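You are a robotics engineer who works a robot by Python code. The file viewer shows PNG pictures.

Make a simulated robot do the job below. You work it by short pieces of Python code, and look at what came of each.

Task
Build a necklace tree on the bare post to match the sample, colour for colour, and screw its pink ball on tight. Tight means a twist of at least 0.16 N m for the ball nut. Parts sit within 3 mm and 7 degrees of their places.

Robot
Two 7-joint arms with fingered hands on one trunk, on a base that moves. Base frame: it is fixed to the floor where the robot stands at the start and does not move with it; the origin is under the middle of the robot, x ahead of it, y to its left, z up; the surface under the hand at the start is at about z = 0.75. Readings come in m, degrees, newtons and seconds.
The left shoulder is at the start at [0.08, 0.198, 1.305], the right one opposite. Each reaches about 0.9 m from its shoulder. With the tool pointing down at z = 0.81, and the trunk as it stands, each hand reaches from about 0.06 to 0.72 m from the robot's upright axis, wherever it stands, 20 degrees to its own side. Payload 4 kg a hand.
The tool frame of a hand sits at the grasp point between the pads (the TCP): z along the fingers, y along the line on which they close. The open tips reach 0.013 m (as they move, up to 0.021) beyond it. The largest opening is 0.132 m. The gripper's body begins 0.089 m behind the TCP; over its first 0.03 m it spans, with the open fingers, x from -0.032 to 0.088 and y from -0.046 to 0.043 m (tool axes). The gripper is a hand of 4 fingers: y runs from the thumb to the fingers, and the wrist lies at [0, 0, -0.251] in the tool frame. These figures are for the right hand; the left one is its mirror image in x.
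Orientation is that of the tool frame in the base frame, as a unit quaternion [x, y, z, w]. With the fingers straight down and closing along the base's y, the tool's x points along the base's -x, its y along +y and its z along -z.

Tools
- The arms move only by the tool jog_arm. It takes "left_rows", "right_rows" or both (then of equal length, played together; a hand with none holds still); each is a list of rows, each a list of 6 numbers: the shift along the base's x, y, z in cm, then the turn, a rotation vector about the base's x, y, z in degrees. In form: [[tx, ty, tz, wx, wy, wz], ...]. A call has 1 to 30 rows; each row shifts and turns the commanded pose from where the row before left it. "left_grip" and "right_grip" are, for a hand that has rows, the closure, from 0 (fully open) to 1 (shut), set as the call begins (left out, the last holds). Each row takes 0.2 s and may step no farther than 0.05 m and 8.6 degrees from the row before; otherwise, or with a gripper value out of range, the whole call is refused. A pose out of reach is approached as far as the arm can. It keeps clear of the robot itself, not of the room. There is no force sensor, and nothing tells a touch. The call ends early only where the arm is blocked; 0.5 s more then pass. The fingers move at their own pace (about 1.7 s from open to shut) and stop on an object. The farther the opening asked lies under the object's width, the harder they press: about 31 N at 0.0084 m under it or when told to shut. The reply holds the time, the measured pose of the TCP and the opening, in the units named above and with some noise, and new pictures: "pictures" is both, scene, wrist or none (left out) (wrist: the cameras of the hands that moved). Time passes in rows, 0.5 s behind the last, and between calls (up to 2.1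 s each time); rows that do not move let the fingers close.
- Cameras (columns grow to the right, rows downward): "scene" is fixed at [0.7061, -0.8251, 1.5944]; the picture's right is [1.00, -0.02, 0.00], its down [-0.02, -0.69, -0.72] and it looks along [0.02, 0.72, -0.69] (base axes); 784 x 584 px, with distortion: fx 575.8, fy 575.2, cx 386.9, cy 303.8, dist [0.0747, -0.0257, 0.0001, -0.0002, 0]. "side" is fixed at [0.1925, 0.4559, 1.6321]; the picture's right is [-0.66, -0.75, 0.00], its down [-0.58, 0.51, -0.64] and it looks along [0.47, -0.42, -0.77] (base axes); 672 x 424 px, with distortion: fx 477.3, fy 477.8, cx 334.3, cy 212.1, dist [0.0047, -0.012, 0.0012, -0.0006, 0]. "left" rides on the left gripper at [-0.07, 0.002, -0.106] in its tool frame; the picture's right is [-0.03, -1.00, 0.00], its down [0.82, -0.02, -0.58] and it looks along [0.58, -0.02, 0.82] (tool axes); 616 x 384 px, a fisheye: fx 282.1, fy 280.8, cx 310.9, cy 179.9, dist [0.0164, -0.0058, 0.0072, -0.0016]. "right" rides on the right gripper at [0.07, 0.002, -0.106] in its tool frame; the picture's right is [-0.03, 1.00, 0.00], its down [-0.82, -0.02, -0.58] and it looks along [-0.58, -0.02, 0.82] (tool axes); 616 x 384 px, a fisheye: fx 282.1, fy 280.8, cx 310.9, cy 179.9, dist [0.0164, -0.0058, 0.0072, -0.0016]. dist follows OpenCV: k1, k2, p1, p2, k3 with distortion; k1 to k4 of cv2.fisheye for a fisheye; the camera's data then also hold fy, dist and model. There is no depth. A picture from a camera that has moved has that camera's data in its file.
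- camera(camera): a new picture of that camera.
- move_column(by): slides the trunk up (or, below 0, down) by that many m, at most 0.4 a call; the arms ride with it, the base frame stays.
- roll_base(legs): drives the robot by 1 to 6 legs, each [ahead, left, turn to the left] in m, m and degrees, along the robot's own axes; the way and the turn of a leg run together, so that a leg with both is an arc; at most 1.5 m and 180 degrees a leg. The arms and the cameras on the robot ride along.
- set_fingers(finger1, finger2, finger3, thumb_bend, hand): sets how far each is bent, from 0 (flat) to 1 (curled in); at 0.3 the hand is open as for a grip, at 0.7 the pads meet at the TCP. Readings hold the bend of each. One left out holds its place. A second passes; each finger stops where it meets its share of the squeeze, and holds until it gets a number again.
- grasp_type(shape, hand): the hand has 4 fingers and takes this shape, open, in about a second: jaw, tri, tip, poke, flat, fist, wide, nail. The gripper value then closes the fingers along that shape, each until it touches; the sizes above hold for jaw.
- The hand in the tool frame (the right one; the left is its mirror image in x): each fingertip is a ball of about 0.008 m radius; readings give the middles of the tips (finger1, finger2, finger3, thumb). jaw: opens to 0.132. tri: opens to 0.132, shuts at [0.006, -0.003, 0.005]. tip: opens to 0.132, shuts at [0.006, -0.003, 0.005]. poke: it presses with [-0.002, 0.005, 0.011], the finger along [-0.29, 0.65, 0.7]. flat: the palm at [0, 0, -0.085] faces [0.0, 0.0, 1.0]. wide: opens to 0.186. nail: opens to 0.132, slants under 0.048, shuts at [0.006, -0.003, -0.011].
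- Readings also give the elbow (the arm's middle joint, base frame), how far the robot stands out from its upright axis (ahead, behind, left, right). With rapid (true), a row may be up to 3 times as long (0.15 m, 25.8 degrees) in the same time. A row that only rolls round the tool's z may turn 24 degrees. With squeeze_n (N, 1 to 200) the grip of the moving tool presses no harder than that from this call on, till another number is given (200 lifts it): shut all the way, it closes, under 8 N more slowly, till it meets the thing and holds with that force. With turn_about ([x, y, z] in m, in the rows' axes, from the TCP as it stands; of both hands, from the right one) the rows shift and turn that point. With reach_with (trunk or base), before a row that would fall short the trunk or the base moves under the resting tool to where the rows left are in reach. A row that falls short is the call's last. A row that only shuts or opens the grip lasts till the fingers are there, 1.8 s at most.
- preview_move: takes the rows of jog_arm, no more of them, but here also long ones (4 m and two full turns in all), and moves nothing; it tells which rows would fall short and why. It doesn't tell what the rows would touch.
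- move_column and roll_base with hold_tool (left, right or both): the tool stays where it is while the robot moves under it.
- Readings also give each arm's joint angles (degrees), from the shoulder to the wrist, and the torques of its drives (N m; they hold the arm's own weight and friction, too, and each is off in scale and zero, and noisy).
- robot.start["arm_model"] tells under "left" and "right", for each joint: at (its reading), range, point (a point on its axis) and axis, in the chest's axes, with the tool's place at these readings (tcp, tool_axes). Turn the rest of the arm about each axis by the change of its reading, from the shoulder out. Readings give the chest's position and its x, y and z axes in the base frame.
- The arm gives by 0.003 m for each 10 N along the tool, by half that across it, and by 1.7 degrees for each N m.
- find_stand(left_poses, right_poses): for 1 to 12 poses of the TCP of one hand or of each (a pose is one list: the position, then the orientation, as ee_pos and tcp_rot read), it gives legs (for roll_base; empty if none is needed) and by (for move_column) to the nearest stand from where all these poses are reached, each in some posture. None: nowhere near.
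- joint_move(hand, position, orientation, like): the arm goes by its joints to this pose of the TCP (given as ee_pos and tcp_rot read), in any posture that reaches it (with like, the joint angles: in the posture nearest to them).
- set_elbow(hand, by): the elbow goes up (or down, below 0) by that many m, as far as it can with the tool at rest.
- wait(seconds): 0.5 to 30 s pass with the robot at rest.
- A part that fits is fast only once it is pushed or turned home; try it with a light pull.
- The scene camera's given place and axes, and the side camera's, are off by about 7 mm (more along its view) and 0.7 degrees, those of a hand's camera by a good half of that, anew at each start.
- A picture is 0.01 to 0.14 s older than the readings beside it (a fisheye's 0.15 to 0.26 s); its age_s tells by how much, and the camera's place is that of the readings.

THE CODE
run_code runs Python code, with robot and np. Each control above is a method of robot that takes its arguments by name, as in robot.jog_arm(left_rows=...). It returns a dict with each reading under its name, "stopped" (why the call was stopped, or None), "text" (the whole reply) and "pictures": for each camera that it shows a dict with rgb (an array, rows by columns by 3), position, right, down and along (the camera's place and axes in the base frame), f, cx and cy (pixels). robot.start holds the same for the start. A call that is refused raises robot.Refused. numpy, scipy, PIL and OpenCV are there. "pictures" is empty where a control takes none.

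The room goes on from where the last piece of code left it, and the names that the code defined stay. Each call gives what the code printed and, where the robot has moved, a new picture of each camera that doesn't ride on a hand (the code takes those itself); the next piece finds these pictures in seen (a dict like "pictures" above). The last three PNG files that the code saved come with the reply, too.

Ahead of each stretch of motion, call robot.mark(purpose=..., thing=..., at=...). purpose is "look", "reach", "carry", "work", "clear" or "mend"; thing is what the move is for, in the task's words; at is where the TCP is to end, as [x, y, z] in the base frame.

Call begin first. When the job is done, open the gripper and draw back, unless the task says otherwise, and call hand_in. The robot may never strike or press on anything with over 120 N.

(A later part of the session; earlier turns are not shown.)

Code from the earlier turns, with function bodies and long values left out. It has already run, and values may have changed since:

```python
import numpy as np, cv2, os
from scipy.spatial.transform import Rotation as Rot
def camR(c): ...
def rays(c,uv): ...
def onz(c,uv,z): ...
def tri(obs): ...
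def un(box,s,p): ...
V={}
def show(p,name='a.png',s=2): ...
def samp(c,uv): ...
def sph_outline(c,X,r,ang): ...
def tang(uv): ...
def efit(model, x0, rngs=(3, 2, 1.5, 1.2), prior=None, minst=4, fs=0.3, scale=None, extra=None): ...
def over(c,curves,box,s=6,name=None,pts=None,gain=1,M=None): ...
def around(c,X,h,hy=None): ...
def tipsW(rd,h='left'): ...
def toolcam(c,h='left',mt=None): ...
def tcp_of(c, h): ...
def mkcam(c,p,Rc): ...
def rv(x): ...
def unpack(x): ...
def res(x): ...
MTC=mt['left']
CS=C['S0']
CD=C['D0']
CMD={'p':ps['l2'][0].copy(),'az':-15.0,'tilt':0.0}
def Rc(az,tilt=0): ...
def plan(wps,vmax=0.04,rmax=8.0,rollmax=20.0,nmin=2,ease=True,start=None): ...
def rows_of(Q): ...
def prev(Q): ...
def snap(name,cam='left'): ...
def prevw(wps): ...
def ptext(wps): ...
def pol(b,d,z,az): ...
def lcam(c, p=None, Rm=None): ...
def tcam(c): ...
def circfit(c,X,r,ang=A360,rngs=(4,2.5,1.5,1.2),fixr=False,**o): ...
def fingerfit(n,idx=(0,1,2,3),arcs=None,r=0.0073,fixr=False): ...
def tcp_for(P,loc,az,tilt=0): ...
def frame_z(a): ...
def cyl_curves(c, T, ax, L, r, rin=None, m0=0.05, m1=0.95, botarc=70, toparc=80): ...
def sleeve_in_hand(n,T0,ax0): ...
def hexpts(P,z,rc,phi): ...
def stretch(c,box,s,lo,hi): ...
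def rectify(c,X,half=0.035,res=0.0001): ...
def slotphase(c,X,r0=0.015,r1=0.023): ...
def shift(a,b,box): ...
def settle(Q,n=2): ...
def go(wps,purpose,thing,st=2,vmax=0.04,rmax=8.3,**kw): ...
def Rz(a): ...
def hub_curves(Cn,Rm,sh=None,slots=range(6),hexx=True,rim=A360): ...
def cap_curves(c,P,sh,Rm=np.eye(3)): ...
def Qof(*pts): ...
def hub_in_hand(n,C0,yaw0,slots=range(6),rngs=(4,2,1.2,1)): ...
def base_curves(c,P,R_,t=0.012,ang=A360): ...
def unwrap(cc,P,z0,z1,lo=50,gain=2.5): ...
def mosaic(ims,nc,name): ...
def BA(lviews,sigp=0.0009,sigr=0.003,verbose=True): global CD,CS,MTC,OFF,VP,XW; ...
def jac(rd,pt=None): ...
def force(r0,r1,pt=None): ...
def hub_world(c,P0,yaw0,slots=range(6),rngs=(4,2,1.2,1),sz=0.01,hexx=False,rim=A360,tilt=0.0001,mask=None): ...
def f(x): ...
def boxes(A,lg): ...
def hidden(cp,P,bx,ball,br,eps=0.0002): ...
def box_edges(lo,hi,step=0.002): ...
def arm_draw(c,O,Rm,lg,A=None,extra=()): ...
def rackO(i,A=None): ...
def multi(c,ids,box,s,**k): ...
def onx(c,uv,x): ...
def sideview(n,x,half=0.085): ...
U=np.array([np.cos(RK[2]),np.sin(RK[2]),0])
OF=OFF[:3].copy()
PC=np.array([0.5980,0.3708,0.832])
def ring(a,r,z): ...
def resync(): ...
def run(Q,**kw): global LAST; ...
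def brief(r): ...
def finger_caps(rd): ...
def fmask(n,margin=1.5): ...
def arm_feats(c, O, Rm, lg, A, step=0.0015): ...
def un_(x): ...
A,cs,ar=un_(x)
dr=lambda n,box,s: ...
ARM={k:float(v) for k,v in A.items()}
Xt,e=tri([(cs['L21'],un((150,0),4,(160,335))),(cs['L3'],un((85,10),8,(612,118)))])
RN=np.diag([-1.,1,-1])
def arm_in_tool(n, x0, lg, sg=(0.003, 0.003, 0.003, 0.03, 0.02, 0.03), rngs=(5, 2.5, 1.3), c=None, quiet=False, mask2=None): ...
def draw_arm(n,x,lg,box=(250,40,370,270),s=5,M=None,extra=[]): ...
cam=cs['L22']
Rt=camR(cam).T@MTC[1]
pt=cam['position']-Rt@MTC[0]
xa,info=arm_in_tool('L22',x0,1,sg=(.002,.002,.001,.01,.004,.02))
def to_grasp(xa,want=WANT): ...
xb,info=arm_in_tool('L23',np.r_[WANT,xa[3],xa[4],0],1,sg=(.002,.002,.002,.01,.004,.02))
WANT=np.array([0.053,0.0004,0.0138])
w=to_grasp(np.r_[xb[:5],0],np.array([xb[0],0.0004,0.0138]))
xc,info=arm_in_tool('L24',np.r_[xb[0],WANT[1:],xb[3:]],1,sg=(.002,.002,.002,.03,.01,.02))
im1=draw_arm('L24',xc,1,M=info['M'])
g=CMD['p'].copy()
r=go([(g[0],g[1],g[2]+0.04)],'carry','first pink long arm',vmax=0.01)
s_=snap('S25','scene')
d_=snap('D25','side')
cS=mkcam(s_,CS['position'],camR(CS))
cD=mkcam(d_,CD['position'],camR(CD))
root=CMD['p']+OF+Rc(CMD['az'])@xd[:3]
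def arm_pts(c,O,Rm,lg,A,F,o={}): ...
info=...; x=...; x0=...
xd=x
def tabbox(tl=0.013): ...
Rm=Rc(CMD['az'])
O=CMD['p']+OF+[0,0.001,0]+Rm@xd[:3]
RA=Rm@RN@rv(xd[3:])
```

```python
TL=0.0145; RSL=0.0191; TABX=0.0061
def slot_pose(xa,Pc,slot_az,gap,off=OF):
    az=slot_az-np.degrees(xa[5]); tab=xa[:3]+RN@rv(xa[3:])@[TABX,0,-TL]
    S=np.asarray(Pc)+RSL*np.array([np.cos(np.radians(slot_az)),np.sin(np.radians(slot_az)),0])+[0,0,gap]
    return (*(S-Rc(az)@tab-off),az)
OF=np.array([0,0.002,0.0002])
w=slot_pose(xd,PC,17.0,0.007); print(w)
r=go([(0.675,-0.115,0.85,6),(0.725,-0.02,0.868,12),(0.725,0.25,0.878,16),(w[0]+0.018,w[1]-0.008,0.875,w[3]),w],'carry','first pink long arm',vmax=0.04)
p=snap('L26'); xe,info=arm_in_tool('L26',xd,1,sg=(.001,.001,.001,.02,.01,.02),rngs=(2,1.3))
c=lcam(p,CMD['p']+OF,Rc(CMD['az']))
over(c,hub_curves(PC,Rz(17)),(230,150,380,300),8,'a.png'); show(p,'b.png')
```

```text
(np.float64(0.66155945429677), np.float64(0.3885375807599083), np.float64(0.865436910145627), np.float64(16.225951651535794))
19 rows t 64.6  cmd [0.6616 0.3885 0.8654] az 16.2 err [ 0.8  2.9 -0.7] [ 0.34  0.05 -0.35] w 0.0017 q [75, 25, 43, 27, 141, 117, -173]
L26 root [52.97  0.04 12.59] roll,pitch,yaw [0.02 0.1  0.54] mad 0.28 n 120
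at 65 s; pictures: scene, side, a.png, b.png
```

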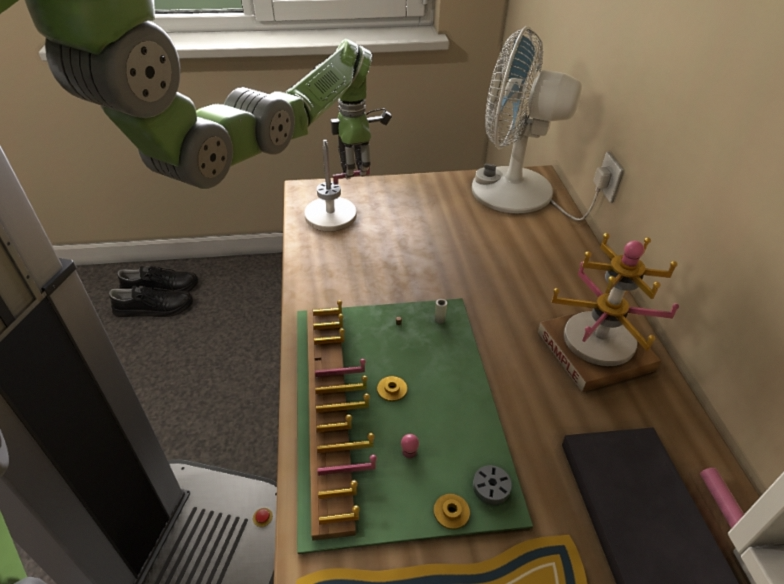

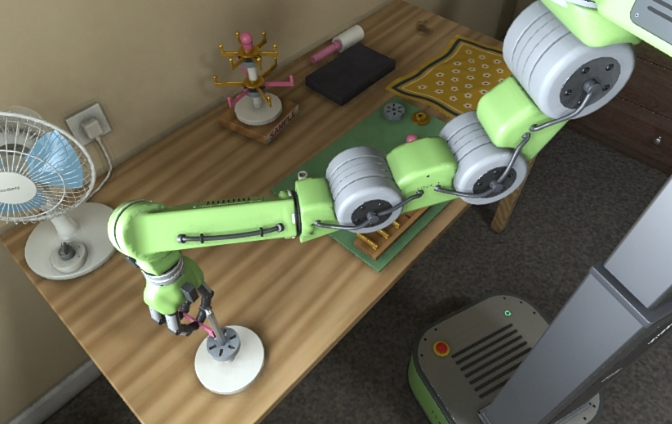

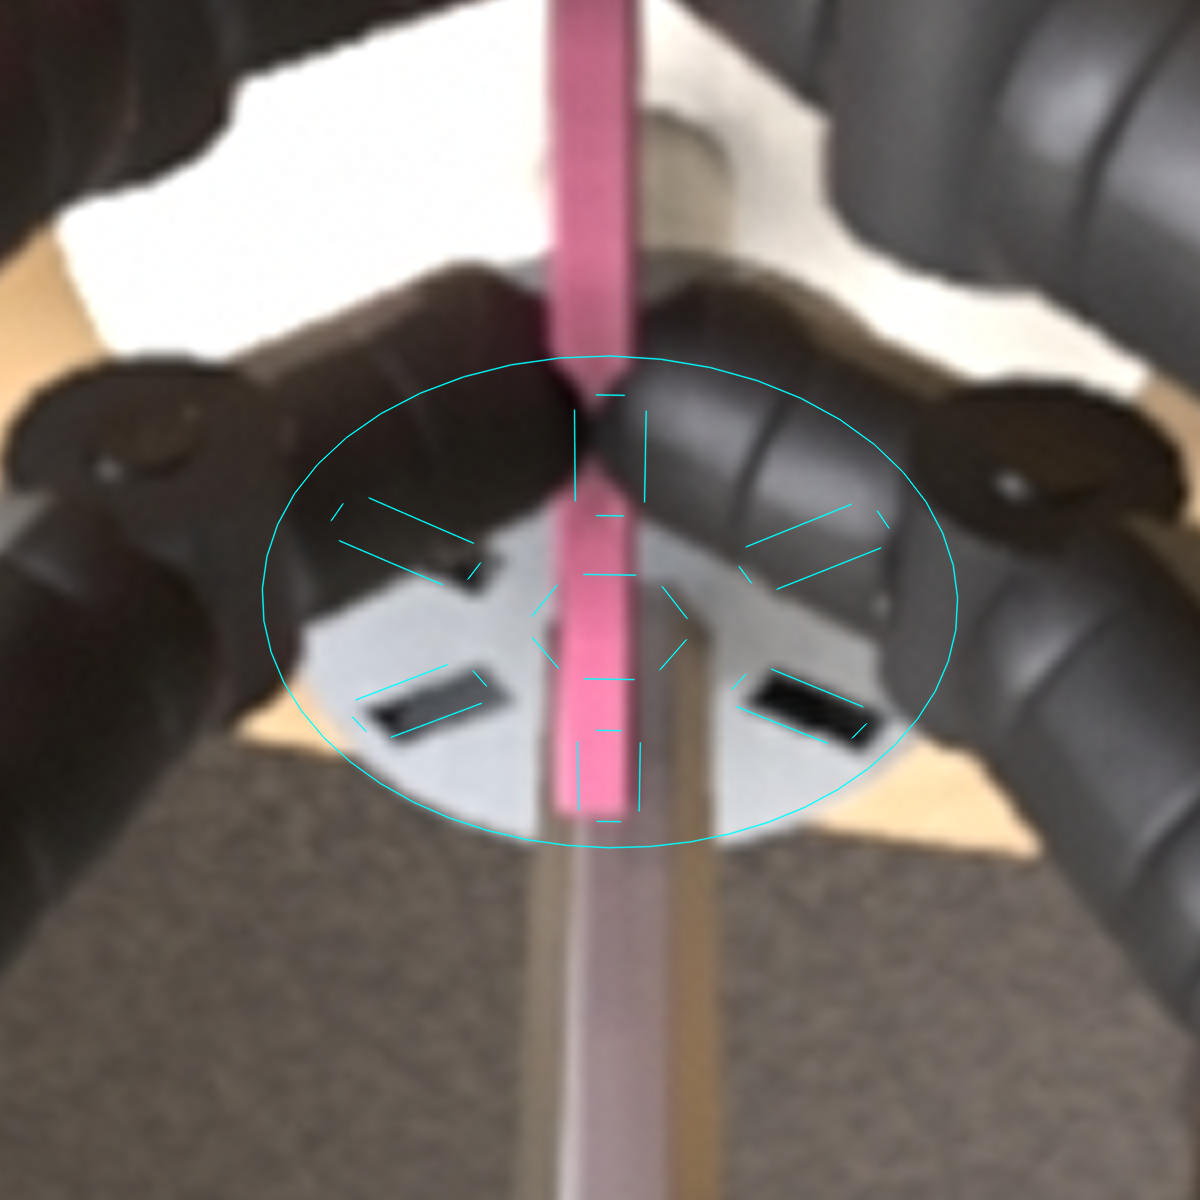

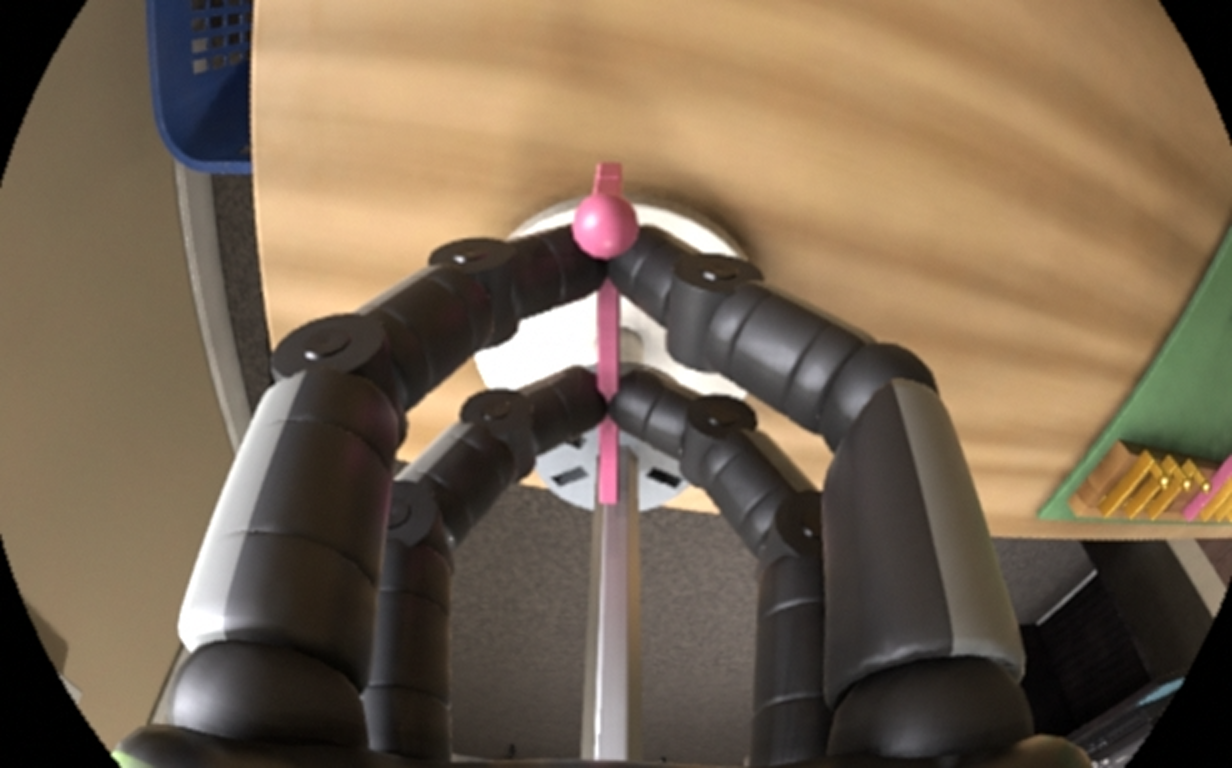

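```python
def occl_mask(c,n,segs):
    # masks the fingers and capsules (a,b,r) given in c's frame
    mk=fmask(n,margin=0.5); S=[];Rr=[]
    for a,b,r in segs:
        m=int(np.linalg.norm(np.asarray(b)-a)/0.001)+2
        for t in np.linspace(0,1,m): S.append(np.asarray(a)+(np.asarray(b)-a)*t-c['position']); Rr.append(r)
    S=np.array(S); D=np.linalg.norm(S,axis=1); lim=np.arcsin(np.array(Rr)/D)+1.5/282; S=S/D[:,None]
    return lambda uv:mk(uv)*(np.arccos(np.clip(rays(c,uv)@S.T,-1,1))>lim).all(1)
RIM=np.radians(np.linspace(0,360,145))
def hubfit_hover(n,P0,yaw0,sz=0.01,slots=range(6),extra=[],rim=RIM,rngs=(4,2,1.2,1),R=None):
    cm=V[n]['cmd']; c=lcam(V[n],cm['p']+OF,Rc(cm['az']) if R is None else R)
    x=np.r_[P0,yaw0]
    for k in range(2):
        mk=occl_mask(c,n,[(x[:3],x[:3]+[0,0,.12],0.007)]+extra)
        f=lambda x:hub_curves(x[:3],Rz(x[3]),slots=slots,hexx=False,rim=rim)
        x,info=efit(lambda x:[(c,k,{'mask':mk}) for k in f(x)],x,rngs=rngs if k==0 else (1.2,),prior=(np.r_[P0,yaw0],np.array([.004,.004,sz,3])),scale=[1e-3]*3+[1])
    cov=np.linalg.inv(info['J'].T@info['J'])*0.2**2
    print('hub',(x[:3]*1e3).round(2),'yaw %.2f'%x[3],'mad %.2f'%info['mad'],'n',info['n'],'sd',(np.sqrt(np.diag(cov))*[1e3,1e3,1e3,1]).round(2)); return x,info,c,f(x)
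for sz in(.01,1e-5):
    xh,info,c,cur=hubfit_hover('L26',PC+[0,-.001,0],17,sz)
xh2,_,_,_=hubfit_hover('L26',PC+[0,-.001,0],17,.01,rim=None)
xh,info,c,cur=hubfit_hover('L26',PC+[0,-.001,0],17,.01)
im=over(c,cur,(255,205,360,265),12,M=info['M'])
mosaic([im,draw_arm('L25',xd,1,(280,70,330,260),5),draw_arm('L26',xd,1,(280,70,330,260),5)],3,'a.png')
for n in('L25','L26'):
    im=V[n]['rgb'].astype(float); f=im[...,0]-im[...,1]
    print(n,[np.round(f[r0:r1,296:314].mean(0)).astype(int).tolist() for r0,r1 in((84,90),(235,248))])
    print(np.round(f[244:258,302:307].mean(1)),np.round(f[77:88,302:307].mean(1)))
```

```text
hub [597.66 368.97 831.72] yaw 17.36 mad 0.16 n 76 sd [0.27 0.08 0.24 0.15]
hub [597.96 369.02 832.  ] yaw 17.35 mad 0.16 n 77 sd [0.04 0.05 0.01 0.15]
hub [597.85 368.92 831.87] yaw 17.28 mad 0.13 n 41 sd [0.45 0.13 0.44 0.15]
hub [597.66 368.97 831.72] yaw 17.36 mad 0.16 n 76 sd [0.27 0.08 0.24 0.15]
L25 [[-10, 12, 37, 54, 58, 55, 54, 54, 54, 54, 54, 53, 49, 38, 19, -1, -16, -22], [6, 15, 38, 70, 98, 113, 116, 116, 116, 116, 112, 98, 74, 45, 21, 9, 5, 4]]
[118. 118. 118. 118. 118. 116. 109.  90.  61.  32.  13.   7.   6.   6.] [-31. -30. -27. -16.   2.  25.  42.  50.  52.  53.  54.]
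L26 [[46, 59, 76, 87, 89, 86, 84, 83, 83, 84, 85, 84, 82, 74, 63, 50, 41, 37], [-1, 9, 30, 61, 91, 108, 115, 117, 117, 117, 113, 99, 70, 39, 18, 10, 10, 12]]
[115. 114. 114. 114. 113. 112. 102.  79.  50.  30.  22.  20.  19.  19.] [38. 38. 40. 48. 60. 71. 78. 80. 81. 82. 85.]
at 65 s; pictures: a.png
```

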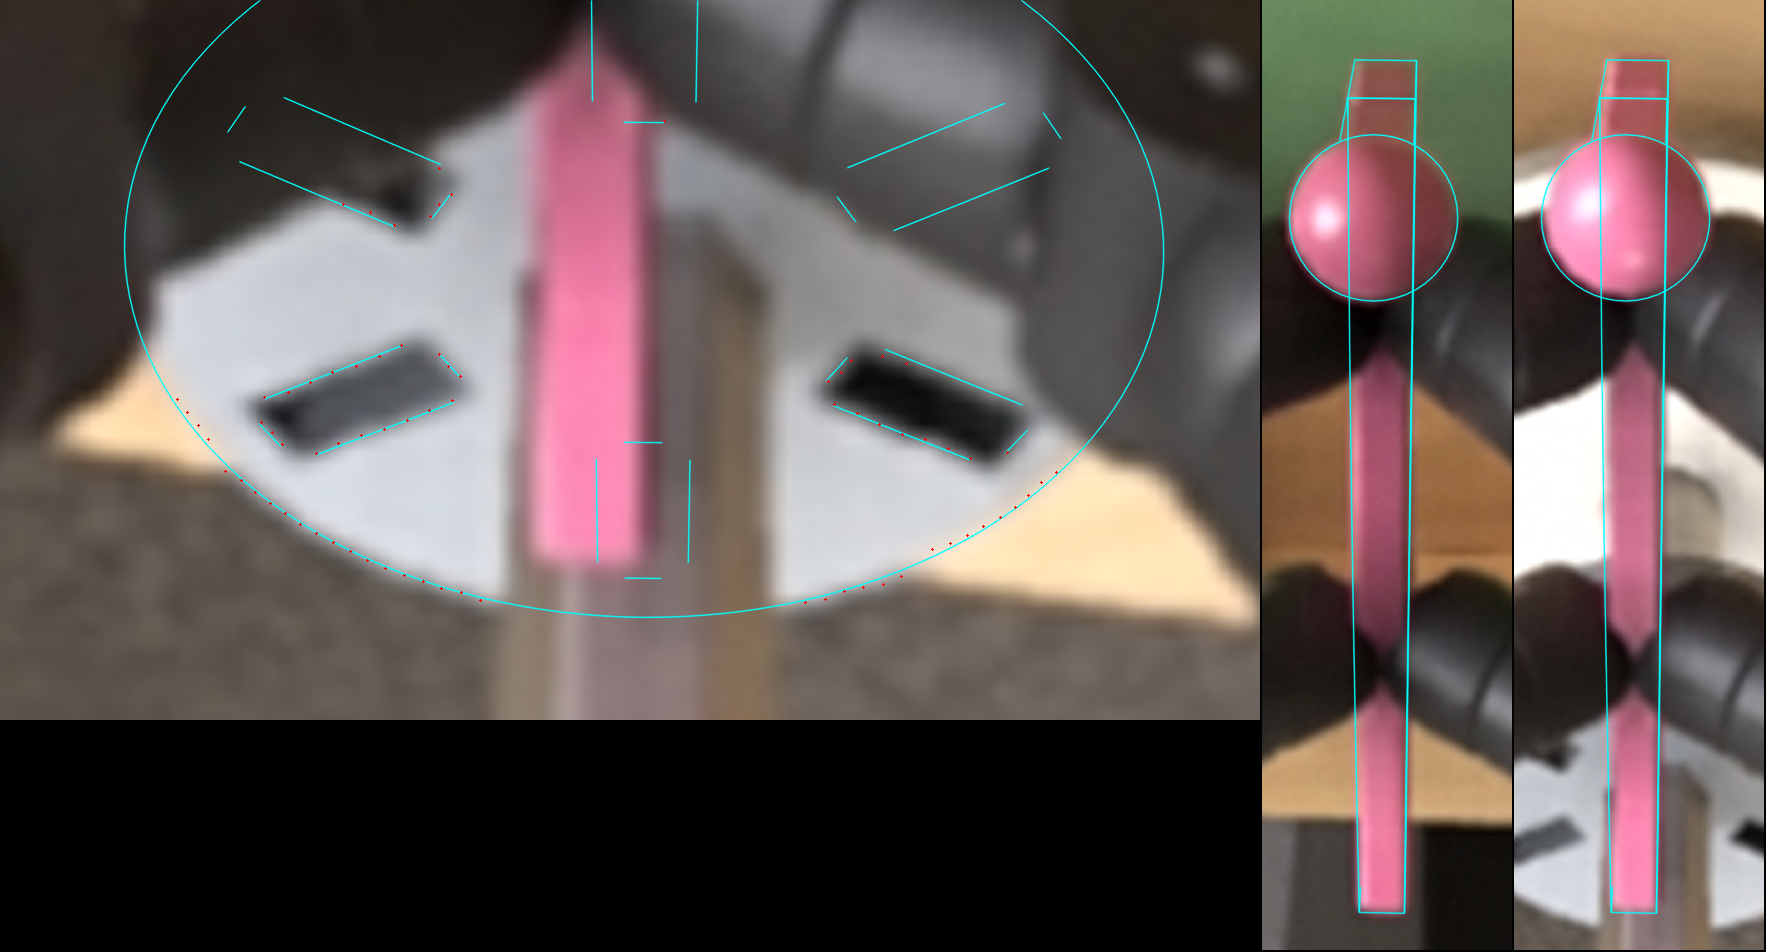

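```python
PINK=lambda v:(v[...,0]-v[...,1])*1.5
GOLD=lambda v:(v[...,0]-v[...,2])*1.5
def arm_in_tool(n,x0,lg,sg=(.003,.003,.003,.03,.02,.03),rngs=(5,2.5,1.3),quiet=False,feat=None):
    c=tcam(V[n]); mk=fmask(n); x0=np.array(x0,float); x=x0.copy()
    for rng in rngs:
        F=arm_feats(c,x[:3],RN@rv(x[3:]),lg,ARM)
        x,info=efit(lambda x:[(a,b,dict(o,feat=feat)) for a,b,o in arm_pts(c,x[:3],RN@rv(x[3:]),lg,ARM,F,{'mask':mk})],x,rngs=(rng,),prior=(x0,np.array(sg)),scale=[1e-3]*3+[.02]*3)
    tab=x[:3]+RN@rv(x[3:])@[TABX,0,-TL]
    if not quiet: print(n,'root',(x[:3]*1e3).round(2),'rpy',np.degrees(x[3:]).round(2),'tab',(tab*1e3).round(2),'mad %.2f'%info['mad'],'n',info['n'])
    return x,info
for n in('L23','L25','L26'):
    for ft in(None,PINK): x,_=arm_in_tool(n,xb if n=='L23' else xd,1,rngs=(2,1.3),feat=ft)
def resid(xa,xh,k):
    # tab end relative to slot k: radial, sideways, height (mm), yaw (deg)
    sa=xh[3]+60*k; sa+=360*round((CMD['az']-sa)/360); tab=CMD['p']+OF+Rc(CMD['az'])@(xa[:3]+RN@rv(xa[3:])@[TABX,0,-TL])
    d=Rz(sa).T@(tab-xh[:3])-[RSL,0,0]; return np.r_[d*1e3,CMD['az']+np.degrees(xa[5])-sa].round(2)
xa=xd.copy(); xa[2]+=0.0002
print(resid(xa,xh,0))
w=slot_pose(xa,xh[:3],xh[3],0.002)
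r=go([(w[0],w[1],w[2]+0.003,w[3]),w],'carry','first pink long arm',vmax=0.003)
p=snap('L27'); xh,info,c,cur=hubfit_hover('L27',xh[:3],xh[3],.01); print(resid(xa,xh,0))
xh_,_,_,_=hubfit_hover('L27',np.r_[xh[:2],.8317],xh[3],1e-5); print(resid(xa,xh_,0))
over(c,cur,(255,195,360,275),10,'a.png',M=info['M']); R0_=r
```

```text
L23 root [53.96 -0.71 13.15] rpy [ 0.26 -0.04 -0.08] tab [47.85 -0.66 27.65] mad 0.14 n 154
L23 root [54.37 -0.69 13.97] rpy [-0.11  0.04 -0.15] tab [48.28 -0.73 28.47] mad 0.10 n 160
L25 root [53.07 -0.3  12.11] rpy [-0.3   0.08  0.77] tab [46.99 -0.29 26.62] mad 0.13 n 120
L25 root [53.41 -0.33 12.44] rpy [-0.41  0.27  0.79] tab [47.38 -0.35 26.97] mad 0.15 n 119
L26 root [52.98  0.04 12.61] rpy [0.02 0.1  0.54] tab [46.91  0.1  27.12] mad 0.27 n 120
L26 root [53.09 -0.31 12.62] rpy [-0.18  0.19  0.75] tab [47.04 -0.28 27.15] mad 0.19 n 120
[ 1.34  2.16  7.09 -0.36]
6 rows t 65.8  cmd [0.6611 0.3871 0.8604] az 16.6 err [0.9 2.4 0. ] [ 0.44  0.18 -0.15] w 0.0017 q [75, 25, 42, 28, 141, 116, -172]
hub [596.61 370.39 830.61] yaw 16.94 mad 0.18 n 98 sd [0.21 0.07 0.19 0.11]
[ 1.05 -0.89  3.13  0.42]
hub [597.83 370.7  831.7 ] yaw 17.03 mad 0.19 n 97 sd [0.04 0.03 0.01 0.11]
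[-0.21 -0.86  2.04  0.33]
at 66 s; pictures: scene, side, a.png
```

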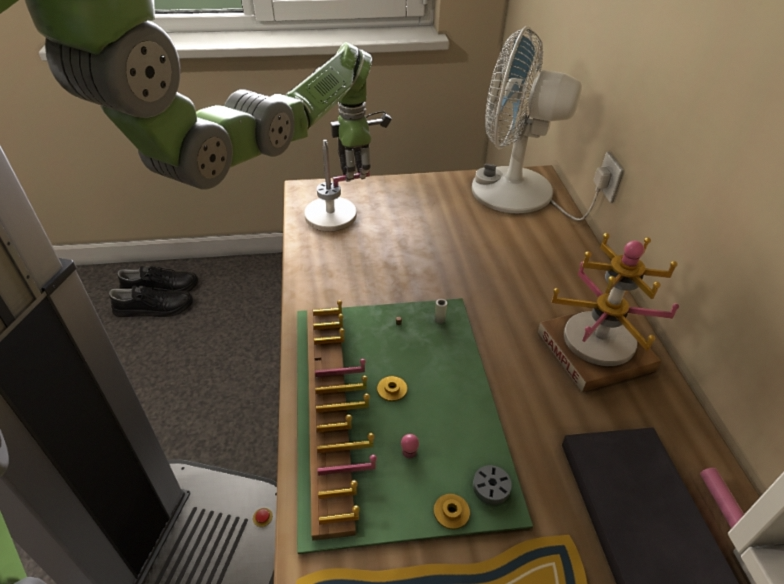

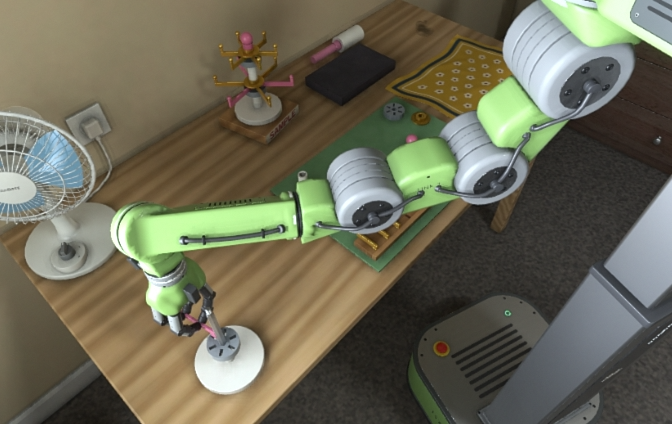

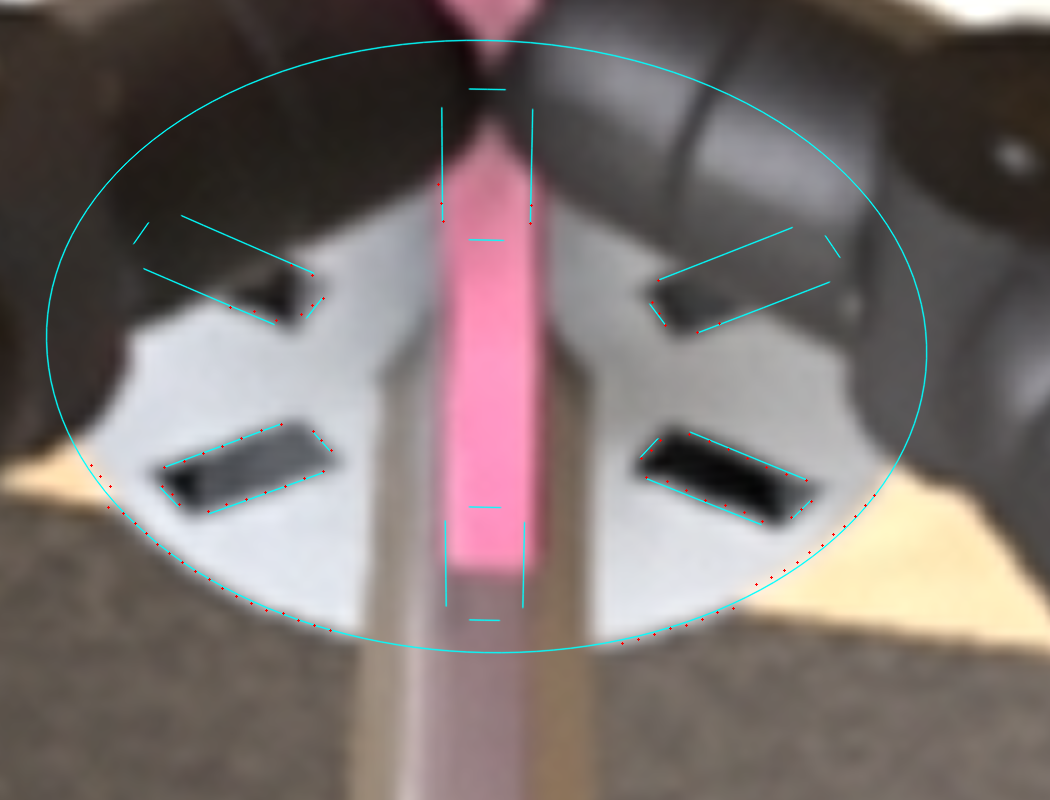

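```python
r=robot.wait(seconds=0.6); LAST=r; brief(r); R0_=r
p=snap('L28'); xh,info,c,cur=hubfit_hover('L28',xh[:3],xh[3],.01); print(resid(xa,xh,0))
xh_,_,_,_=hubfit_hover('L28',np.r_[xh[:2],.8317],xh[3],1e-5); print(resid(xa,xh_,0))
print(shift(V['L27'],V['L28'],(100,10,250,70)),shift(V['L27'],V['L28'],(262,236,290,256)),shift(V['L27'],V['L28'],(520,200,600,270)))
s_=snap('S28','scene'); d_=snap('D28','side'); cS=mkcam(s_,CS['position'],camR(CS)); cD=mkcam(d_,CD['position'],camR(CD))
mosaic([over(cc,[],around(cc,PC+[0.015,0,0.005],24,20),18,gain=1.2) for cc in(cS,cD)],2,'a.png')
```

```text
t 66.4  cmd [0.6611 0.3871 0.8604] az 16.6 err [0.9 2.5 0.1] [ 0.44  0.18 -0.15] w 0.0017 q [75, 25, 42, 28, 141, 116, -172]
hub [597.06 370.45 831.73] yaw 16.92 mad 0.14 n 102 sd [0.2  0.06 0.17 0.1 ]
[ 0.6  -0.81  2.02  0.44]
hub [597.03 370.45 831.7 ] yaw 16.91 mad 0.14 n 102 sd [0.03 0.03 0.01 0.1 ]
[ 0.63 -0.81  2.04  0.45]
(array([-0.35,  0.05], dtype=float32), 0.999) (array([-0.25,  0.64], dtype=float32), 0.989) (array([0.39, 0.35], dtype=float32), 0.956)
at 66 s; pictures: scene, side, a.png
```

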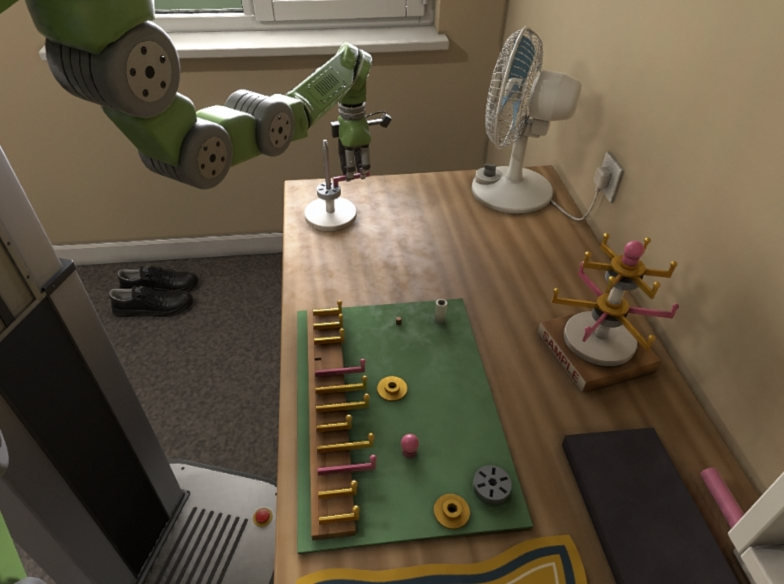

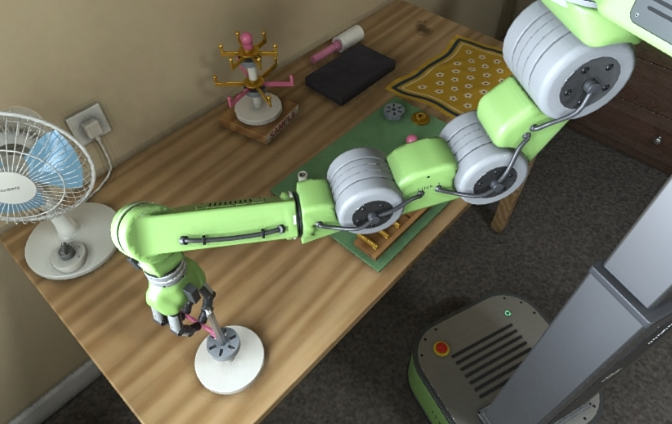

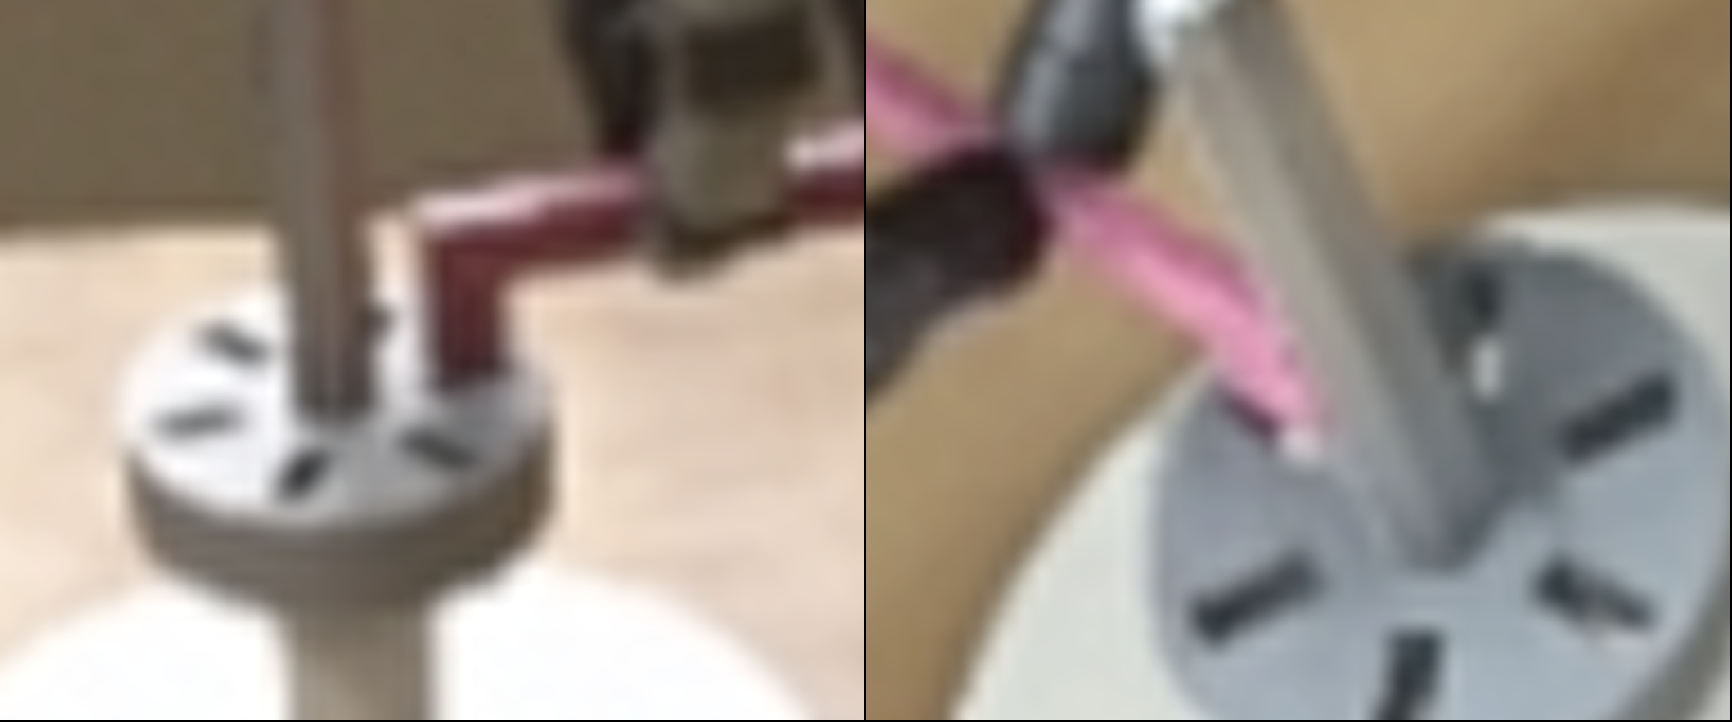

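```python
def slide(res0,path,sa,dyaw=0):
    # path: wanted (radial, sideways, height) of the tab's end in mm, from the measured res0
    g=CMD['p'].copy(); az=CMD['az']; K=[]
    tabw=Rc(az)@(xa[:3]+RN@rv(xa[3:])@[TABX,0,-TL])
    for q in path:
        a=az+dyaw; K.append((*(g+tabw-Rc(a)@(xa[:3]+RN@rv(xa[3:])@[TABX,0,-TL])+Rz(sa)@(np.array(q)-res0[:3])*1e-3),a))
    return Qof(*K)
def wforce(r0,r1,sa,pt=None): return (Rz(sa).T@force(r0,r1,pt)).round(1)
res0=resid(xa,xh,0)
Q=slide(res0,[(0.8,0,1.3),(0.8,0,0.4),(0.7,0,-0.5),(0.3,0,-1.0),(-0.1,0,-1.3),(-0.5,0,-1.6),(-0.6,0,-2.3),(-0.2,0,-3.5)],xh[3])
robot.mark(purpose='carry',thing='first pink long arm',at=Q[-1,:3].tolist())
r=run(settle(Q,4)); 
tabv=Rc(CMD['az'])@(xa[:3]+RN@rv(xa[3:])@[TABX,0,-TL]); print('force',wforce(R0_,r,xh[3],tabv))
p=snap('L29'); xe,info=arm_in_tool('L29',xa,1,rngs=(3,1.3),feat=PINK)
xh2,info,c,cur=hubfit_hover('L29',xh[:3],xh[3],.01); print(resid(xa,xh2,0),resid(xe,xh2,0))
over(c,cur,(255,195,360,275),10,'a.png',M=info['M'])
```

```text
t 68.9  cmd [0.6601 0.3876 0.8548] az 16.6 err [1.2 3.1 1.5] [ 0.57  0.08 -0.15] w 0.0018 q [75, 25, 42, 28, 141, 115, -172]
force [ 3.3 -0.2  2.6]
L29 root [53.39 -0.47 12.18] rpy [0.05 1.02 0.9 ] tab [47.55 -0.36 26.78] mad 0.18 n 126
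hub [595.73 369.67 829.59] yaw 15.97 mad 0.15 n 114 sd [0.18 0.06 0.15 0.1 ]
[ 1.3   0.7  -1.36  1.4 ] [ 0.74  0.62 -1.33  1.52]
at 69 s; pictures: scene, side, a.png
```

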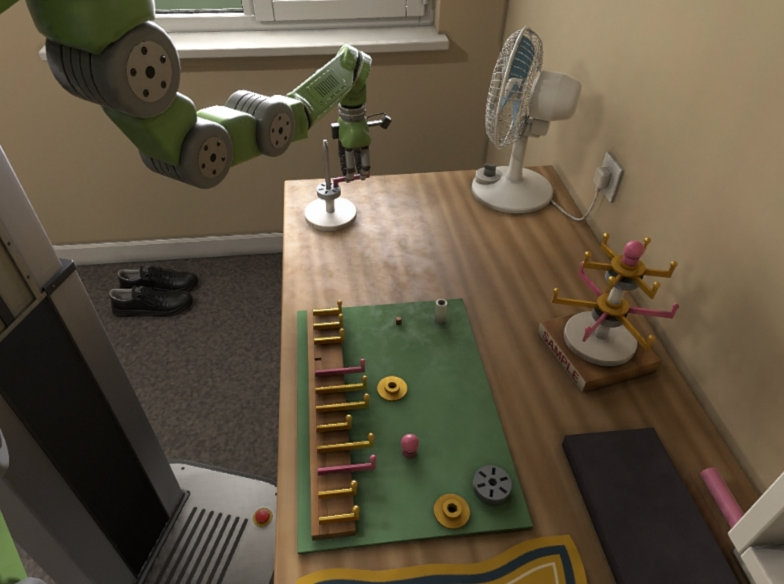

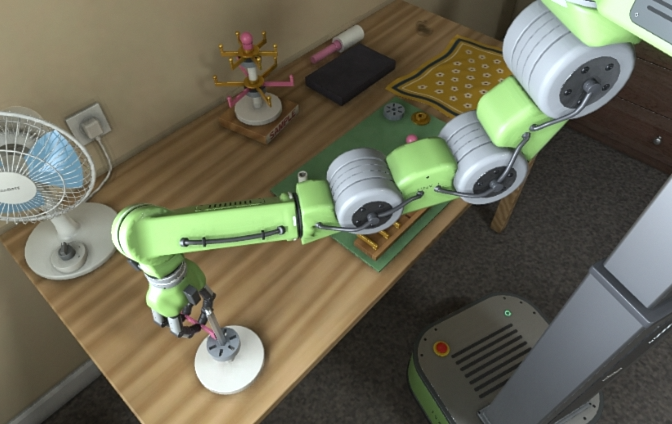

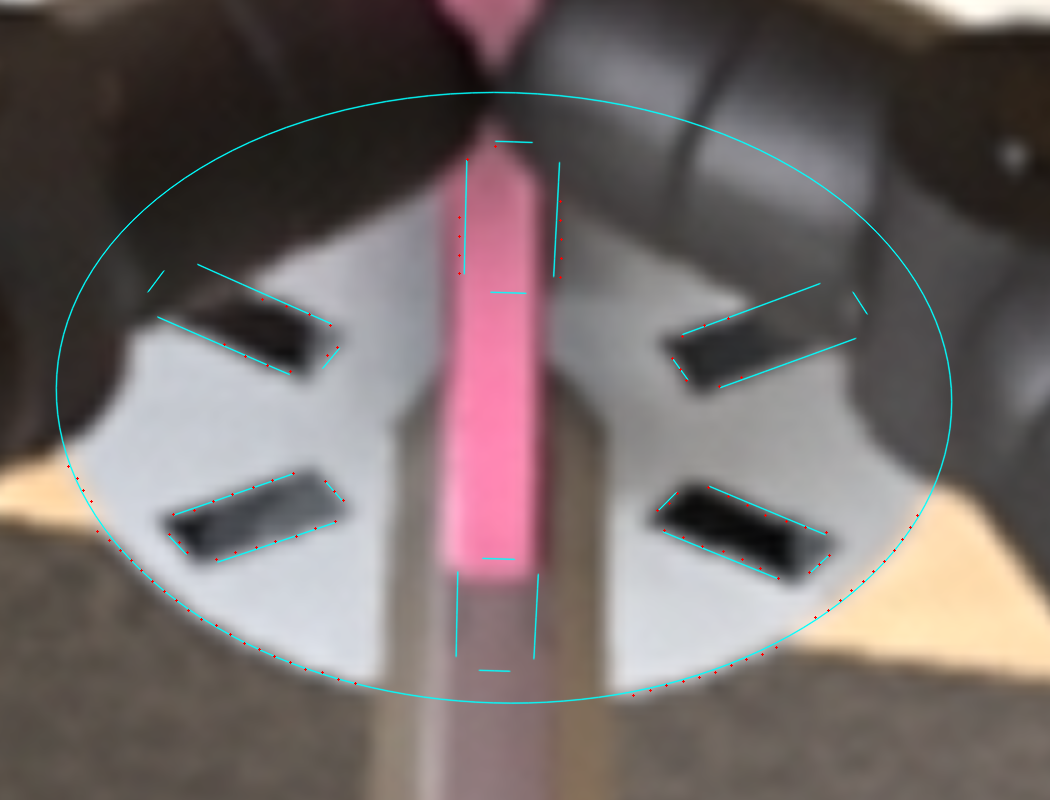

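```python
def nudge(d,sa,n=2,dyaw=0):
    g=CMD['p'].copy(); az=CMD['az']; t=xa[:3]+RN@rv(xa[3:])@[TABX,0,-TL]; K=[]
    for i in range(1,n+1):
        a=az+dyaw*i/n; K.append((*(g+Rc(az)@t-Rc(a)@t+Rz(sa)@np.array(d,float)*1e-3*i/n),a))
    return Qof(*K)
def hubfit_tilt(n,x0):
    cm=V[n]['cmd']; c=lcam(V[n],cm['p']+OF,Rc(cm['az'])); mk=occl_mask(c,n,[(x0[:3],x0[:3]+[0,0,.12],0.007)]); Z=Rz(cm['az'])
    f=lambda x:hub_curves(x[:3],rv(Z@[x[4],x[5],0])@Rz(x[3]),slots=(1,2,4,5),hexx=False,rim=RIM)
    xx=np.r_[x0[:4],0,0]
    x,info=efit(lambda x:[(c,k,{'mask':mk}) for k in f(x)],xx,rngs=(1.5,1),prior=(xx,np.array([.004,.004,.004,3,.03,.03])),scale=[1e-3]*3+[1,.02,.02])
    print('tilt fit',(x[:3]*1e3).round(2),x[3].round(2),np.degrees(x[4:]).round(2),round(info['mad'],2)); return x
hubfit_tilt('L28',xh); hubfit_tilt('L29',xh2)
Q=nudge((0,-0.7,0),xh[3]); r=run(settle(Q,4)); print('force',wforce(R0_,r,xh[3],tabv))
p=snap('L30'); xe,info=arm_in_tool('L30',xa,1,rngs=(3,1.3),feat=PINK)
xh2,info,c,cur=hubfit_hover('L30',xh[:3],xh[3],.01); print(resid(xa,xh2,0),resid(xe,xh2,0)); hubfit_tilt('L30',xh2)
s_=snap('S30','scene'); d_=snap('D30','side'); print(shift(V['D28'],d_,(200,360,270,400)),shift(V['S28'],s_,(300,205,360,235)))
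cS=mkcam(s_,CS['position'],camR(CS)); cD=mkcam(d_,CD['position'],camR(CD))
mosaic([over(cc,[],around(cc,PC+[0.015,0,0.005],24,20),12,gain=1.2) for cc in(cS,cD)],2,'a.png')
```

```text
tilt fit [596.56 370.32 831.2 ] 16.96 [-0.13  0.47] 0.11
tilt fit [595.57 369.69 829.41] 16.26 [-0.27  0.27] 0.12
t 70.2  cmd [0.6603 0.387  0.8548] az 16.6 err [1.  3.5 1.5] [ 0.55  0.2  -0.26] w 0.0018 q [75, 25, 42, 28, 141, 115, -172]
force [3.5 0.2 2.4]
L30 root [53.04 -0.4  11.94] rpy [0.25 0.82 0.84] tab [47.15 -0.24 26.52] mad 0.15 n 126
hub [595.81 369.21 829.53] yaw 15.86 mad 0.16 n 109 sd [0.18 0.06 0.16 0.11]
[ 1.36  0.5  -1.31  1.5 ] [ 1.2   0.54 -1.01  1.57]
tilt fit [595.5  369.16 829.19] 16.04 [-0.14  0.43] 0.13
(array([-0.02,  0.03], dtype=float32), 1.0) (array([ 0.01, -0.  ], dtype=float32), 1.0)
at 70 s; pictures: scene, side, a.png
```

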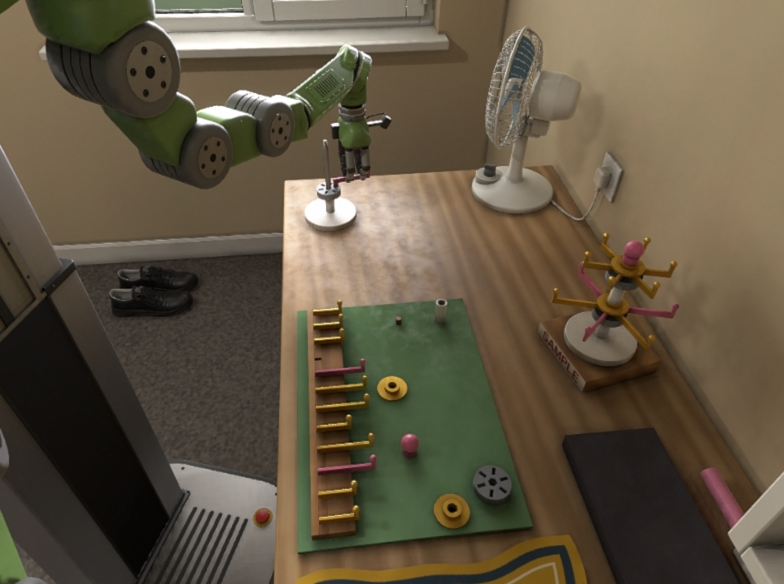

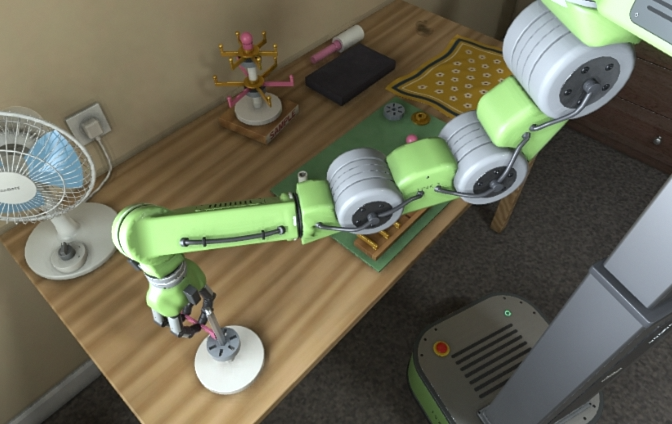

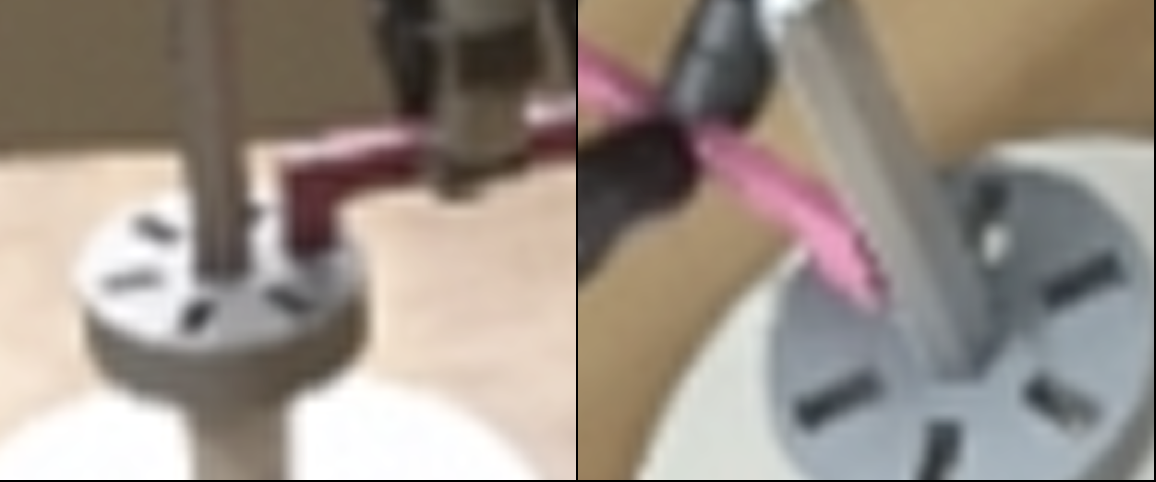

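```python
def probe(n,Q,ft=PINK,lg=1,st=4):
    global xe,xh2,r
    r=run(settle(Q,st)); print('force',wforce(R0_,r,xh[3]+60*KS,tabv))
    p=snap(n); xe,info=arm_in_tool(n,xa,lg,rngs=(3,1.3),feat=ft)
    xh2,info,c,cur=hubfit_hover(n,xh[:3],xh[3],.01,slots=[(KS+j)%6 for j in(1,2,4,5)]); print('res',resid(xe,xh2,KS)); return c,cur,info
KS=0
c,cur,info=probe('L31',nudge((1.1,-0.1,0),xh[3]))
im=V['S25']['rgb'].astype(float); print(np.round((im[336:354,316:320,0]-im[336:354,316:320,1]).mean(1)),np.round((im[336:354,323:326,0]-im[336:354,323:326,1]).mean(1))); print(np.round(im[336:354,316:320,1].mean(1)),np.round(im[336:354,323:326,1].mean(1)))
```

```text
t 71.5  cmd [0.6614 0.3872 0.8548] az 16.6 err [-0.2  2.2 -0.2] [ 0.44  0.18 -0.26] w 0.0018 q [75, 25, 42, 28, 142, 115, -172]
force [1.6 0.6 0.7]
L31 root [53.09 -0.24 12.57] rpy [0.27 0.36 0.71] tab [47.08 -0.1  27.11] mad 0.13 n 126
hub [597.04 370.16 831.23] yaw 15.66 mad 0.15 n 108 sd [0.17 0.06 0.15 0.11]
res [ 0.91  0.11 -3.29  1.64]
[30. 33. 41. 52. 57. 55. 52. 50. 49. 47. 46. 45. 43. 39. 35. 32. 31. 32.] [24. 32. 44. 51. 50. 47. 47. 42. 33. 23. 17. 16. 19. 21. 23. 25. 26. 26.]
[ 92. 105. 158. 132.  89.  40.  33.  36.  36.  34.  36.  35.  36.  50.  85.  91.  91.  94.] [ 72. 110. 138. 119.  47.  28.  34.  37.  30.  18.  21.  30.  39.  49.  59.  68.  73.  79.]
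at 72 s; pictures: scene, side
```

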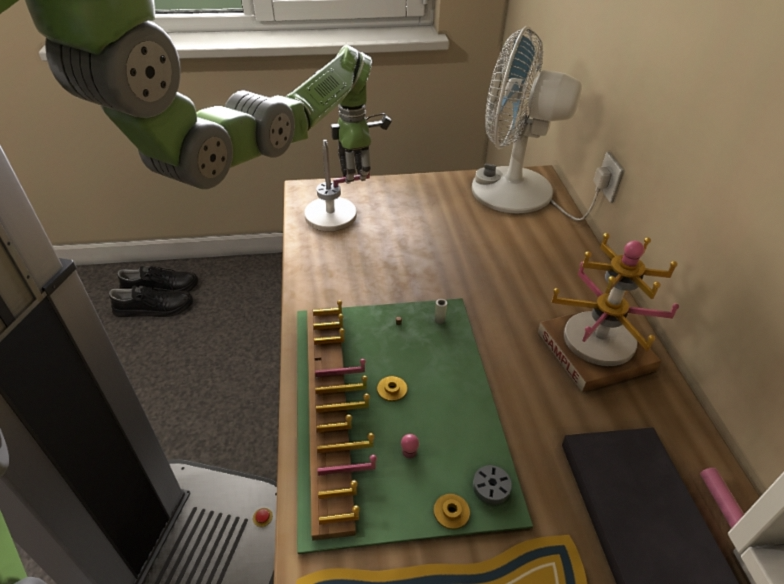

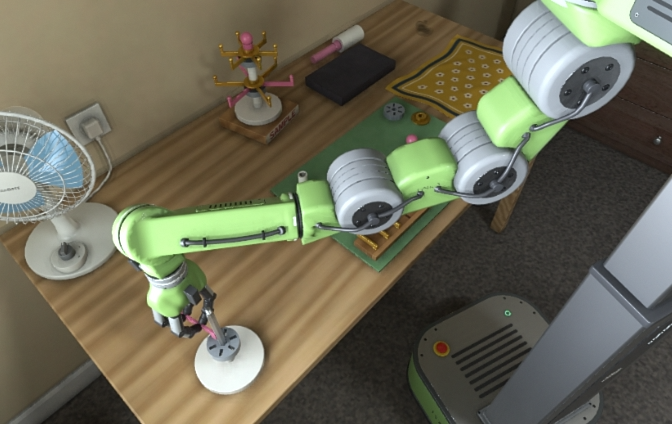

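```python
Q=slide(np.zeros(3),[(0.5,0.15,-1),(0.6,0.2,-4),(0.6,0.2,-7),(0.6,0.2,-9),(0.6,0.2,-10.3)],xh[3],dyaw=-0.5)
robot.mark(purpose='carry',thing='first pink long arm',at=Q[-1,:3].tolist())
c,cur,info=probe('L32',Q)
over(c,cur,(245,185,370,300),9,'a.png',M=info['M'])
```

```text
t 73.4  cmd [0.662  0.3872 0.8445] az 16.1 err [0.2 1.6 0.3] [0.44 0.18 0.35] w 0.0018 q [75, 26, 40, 28, 142, 113, -170]
force [0.9 0.  1. ]
L32 root [53.19 -0.51 12.32] rpy [-0.07  0.57  0.89] tab [47.24 -0.43 26.88] mad 0.17 n 126
hub [598.3  370.62 831.48] yaw 15.26 mad 0.18 n 142 sd [0.13 0.04 0.11 0.09]
res [  0.02   0.02 -13.61   1.72]
at 73 s; pictures: scene, side, a.png
```

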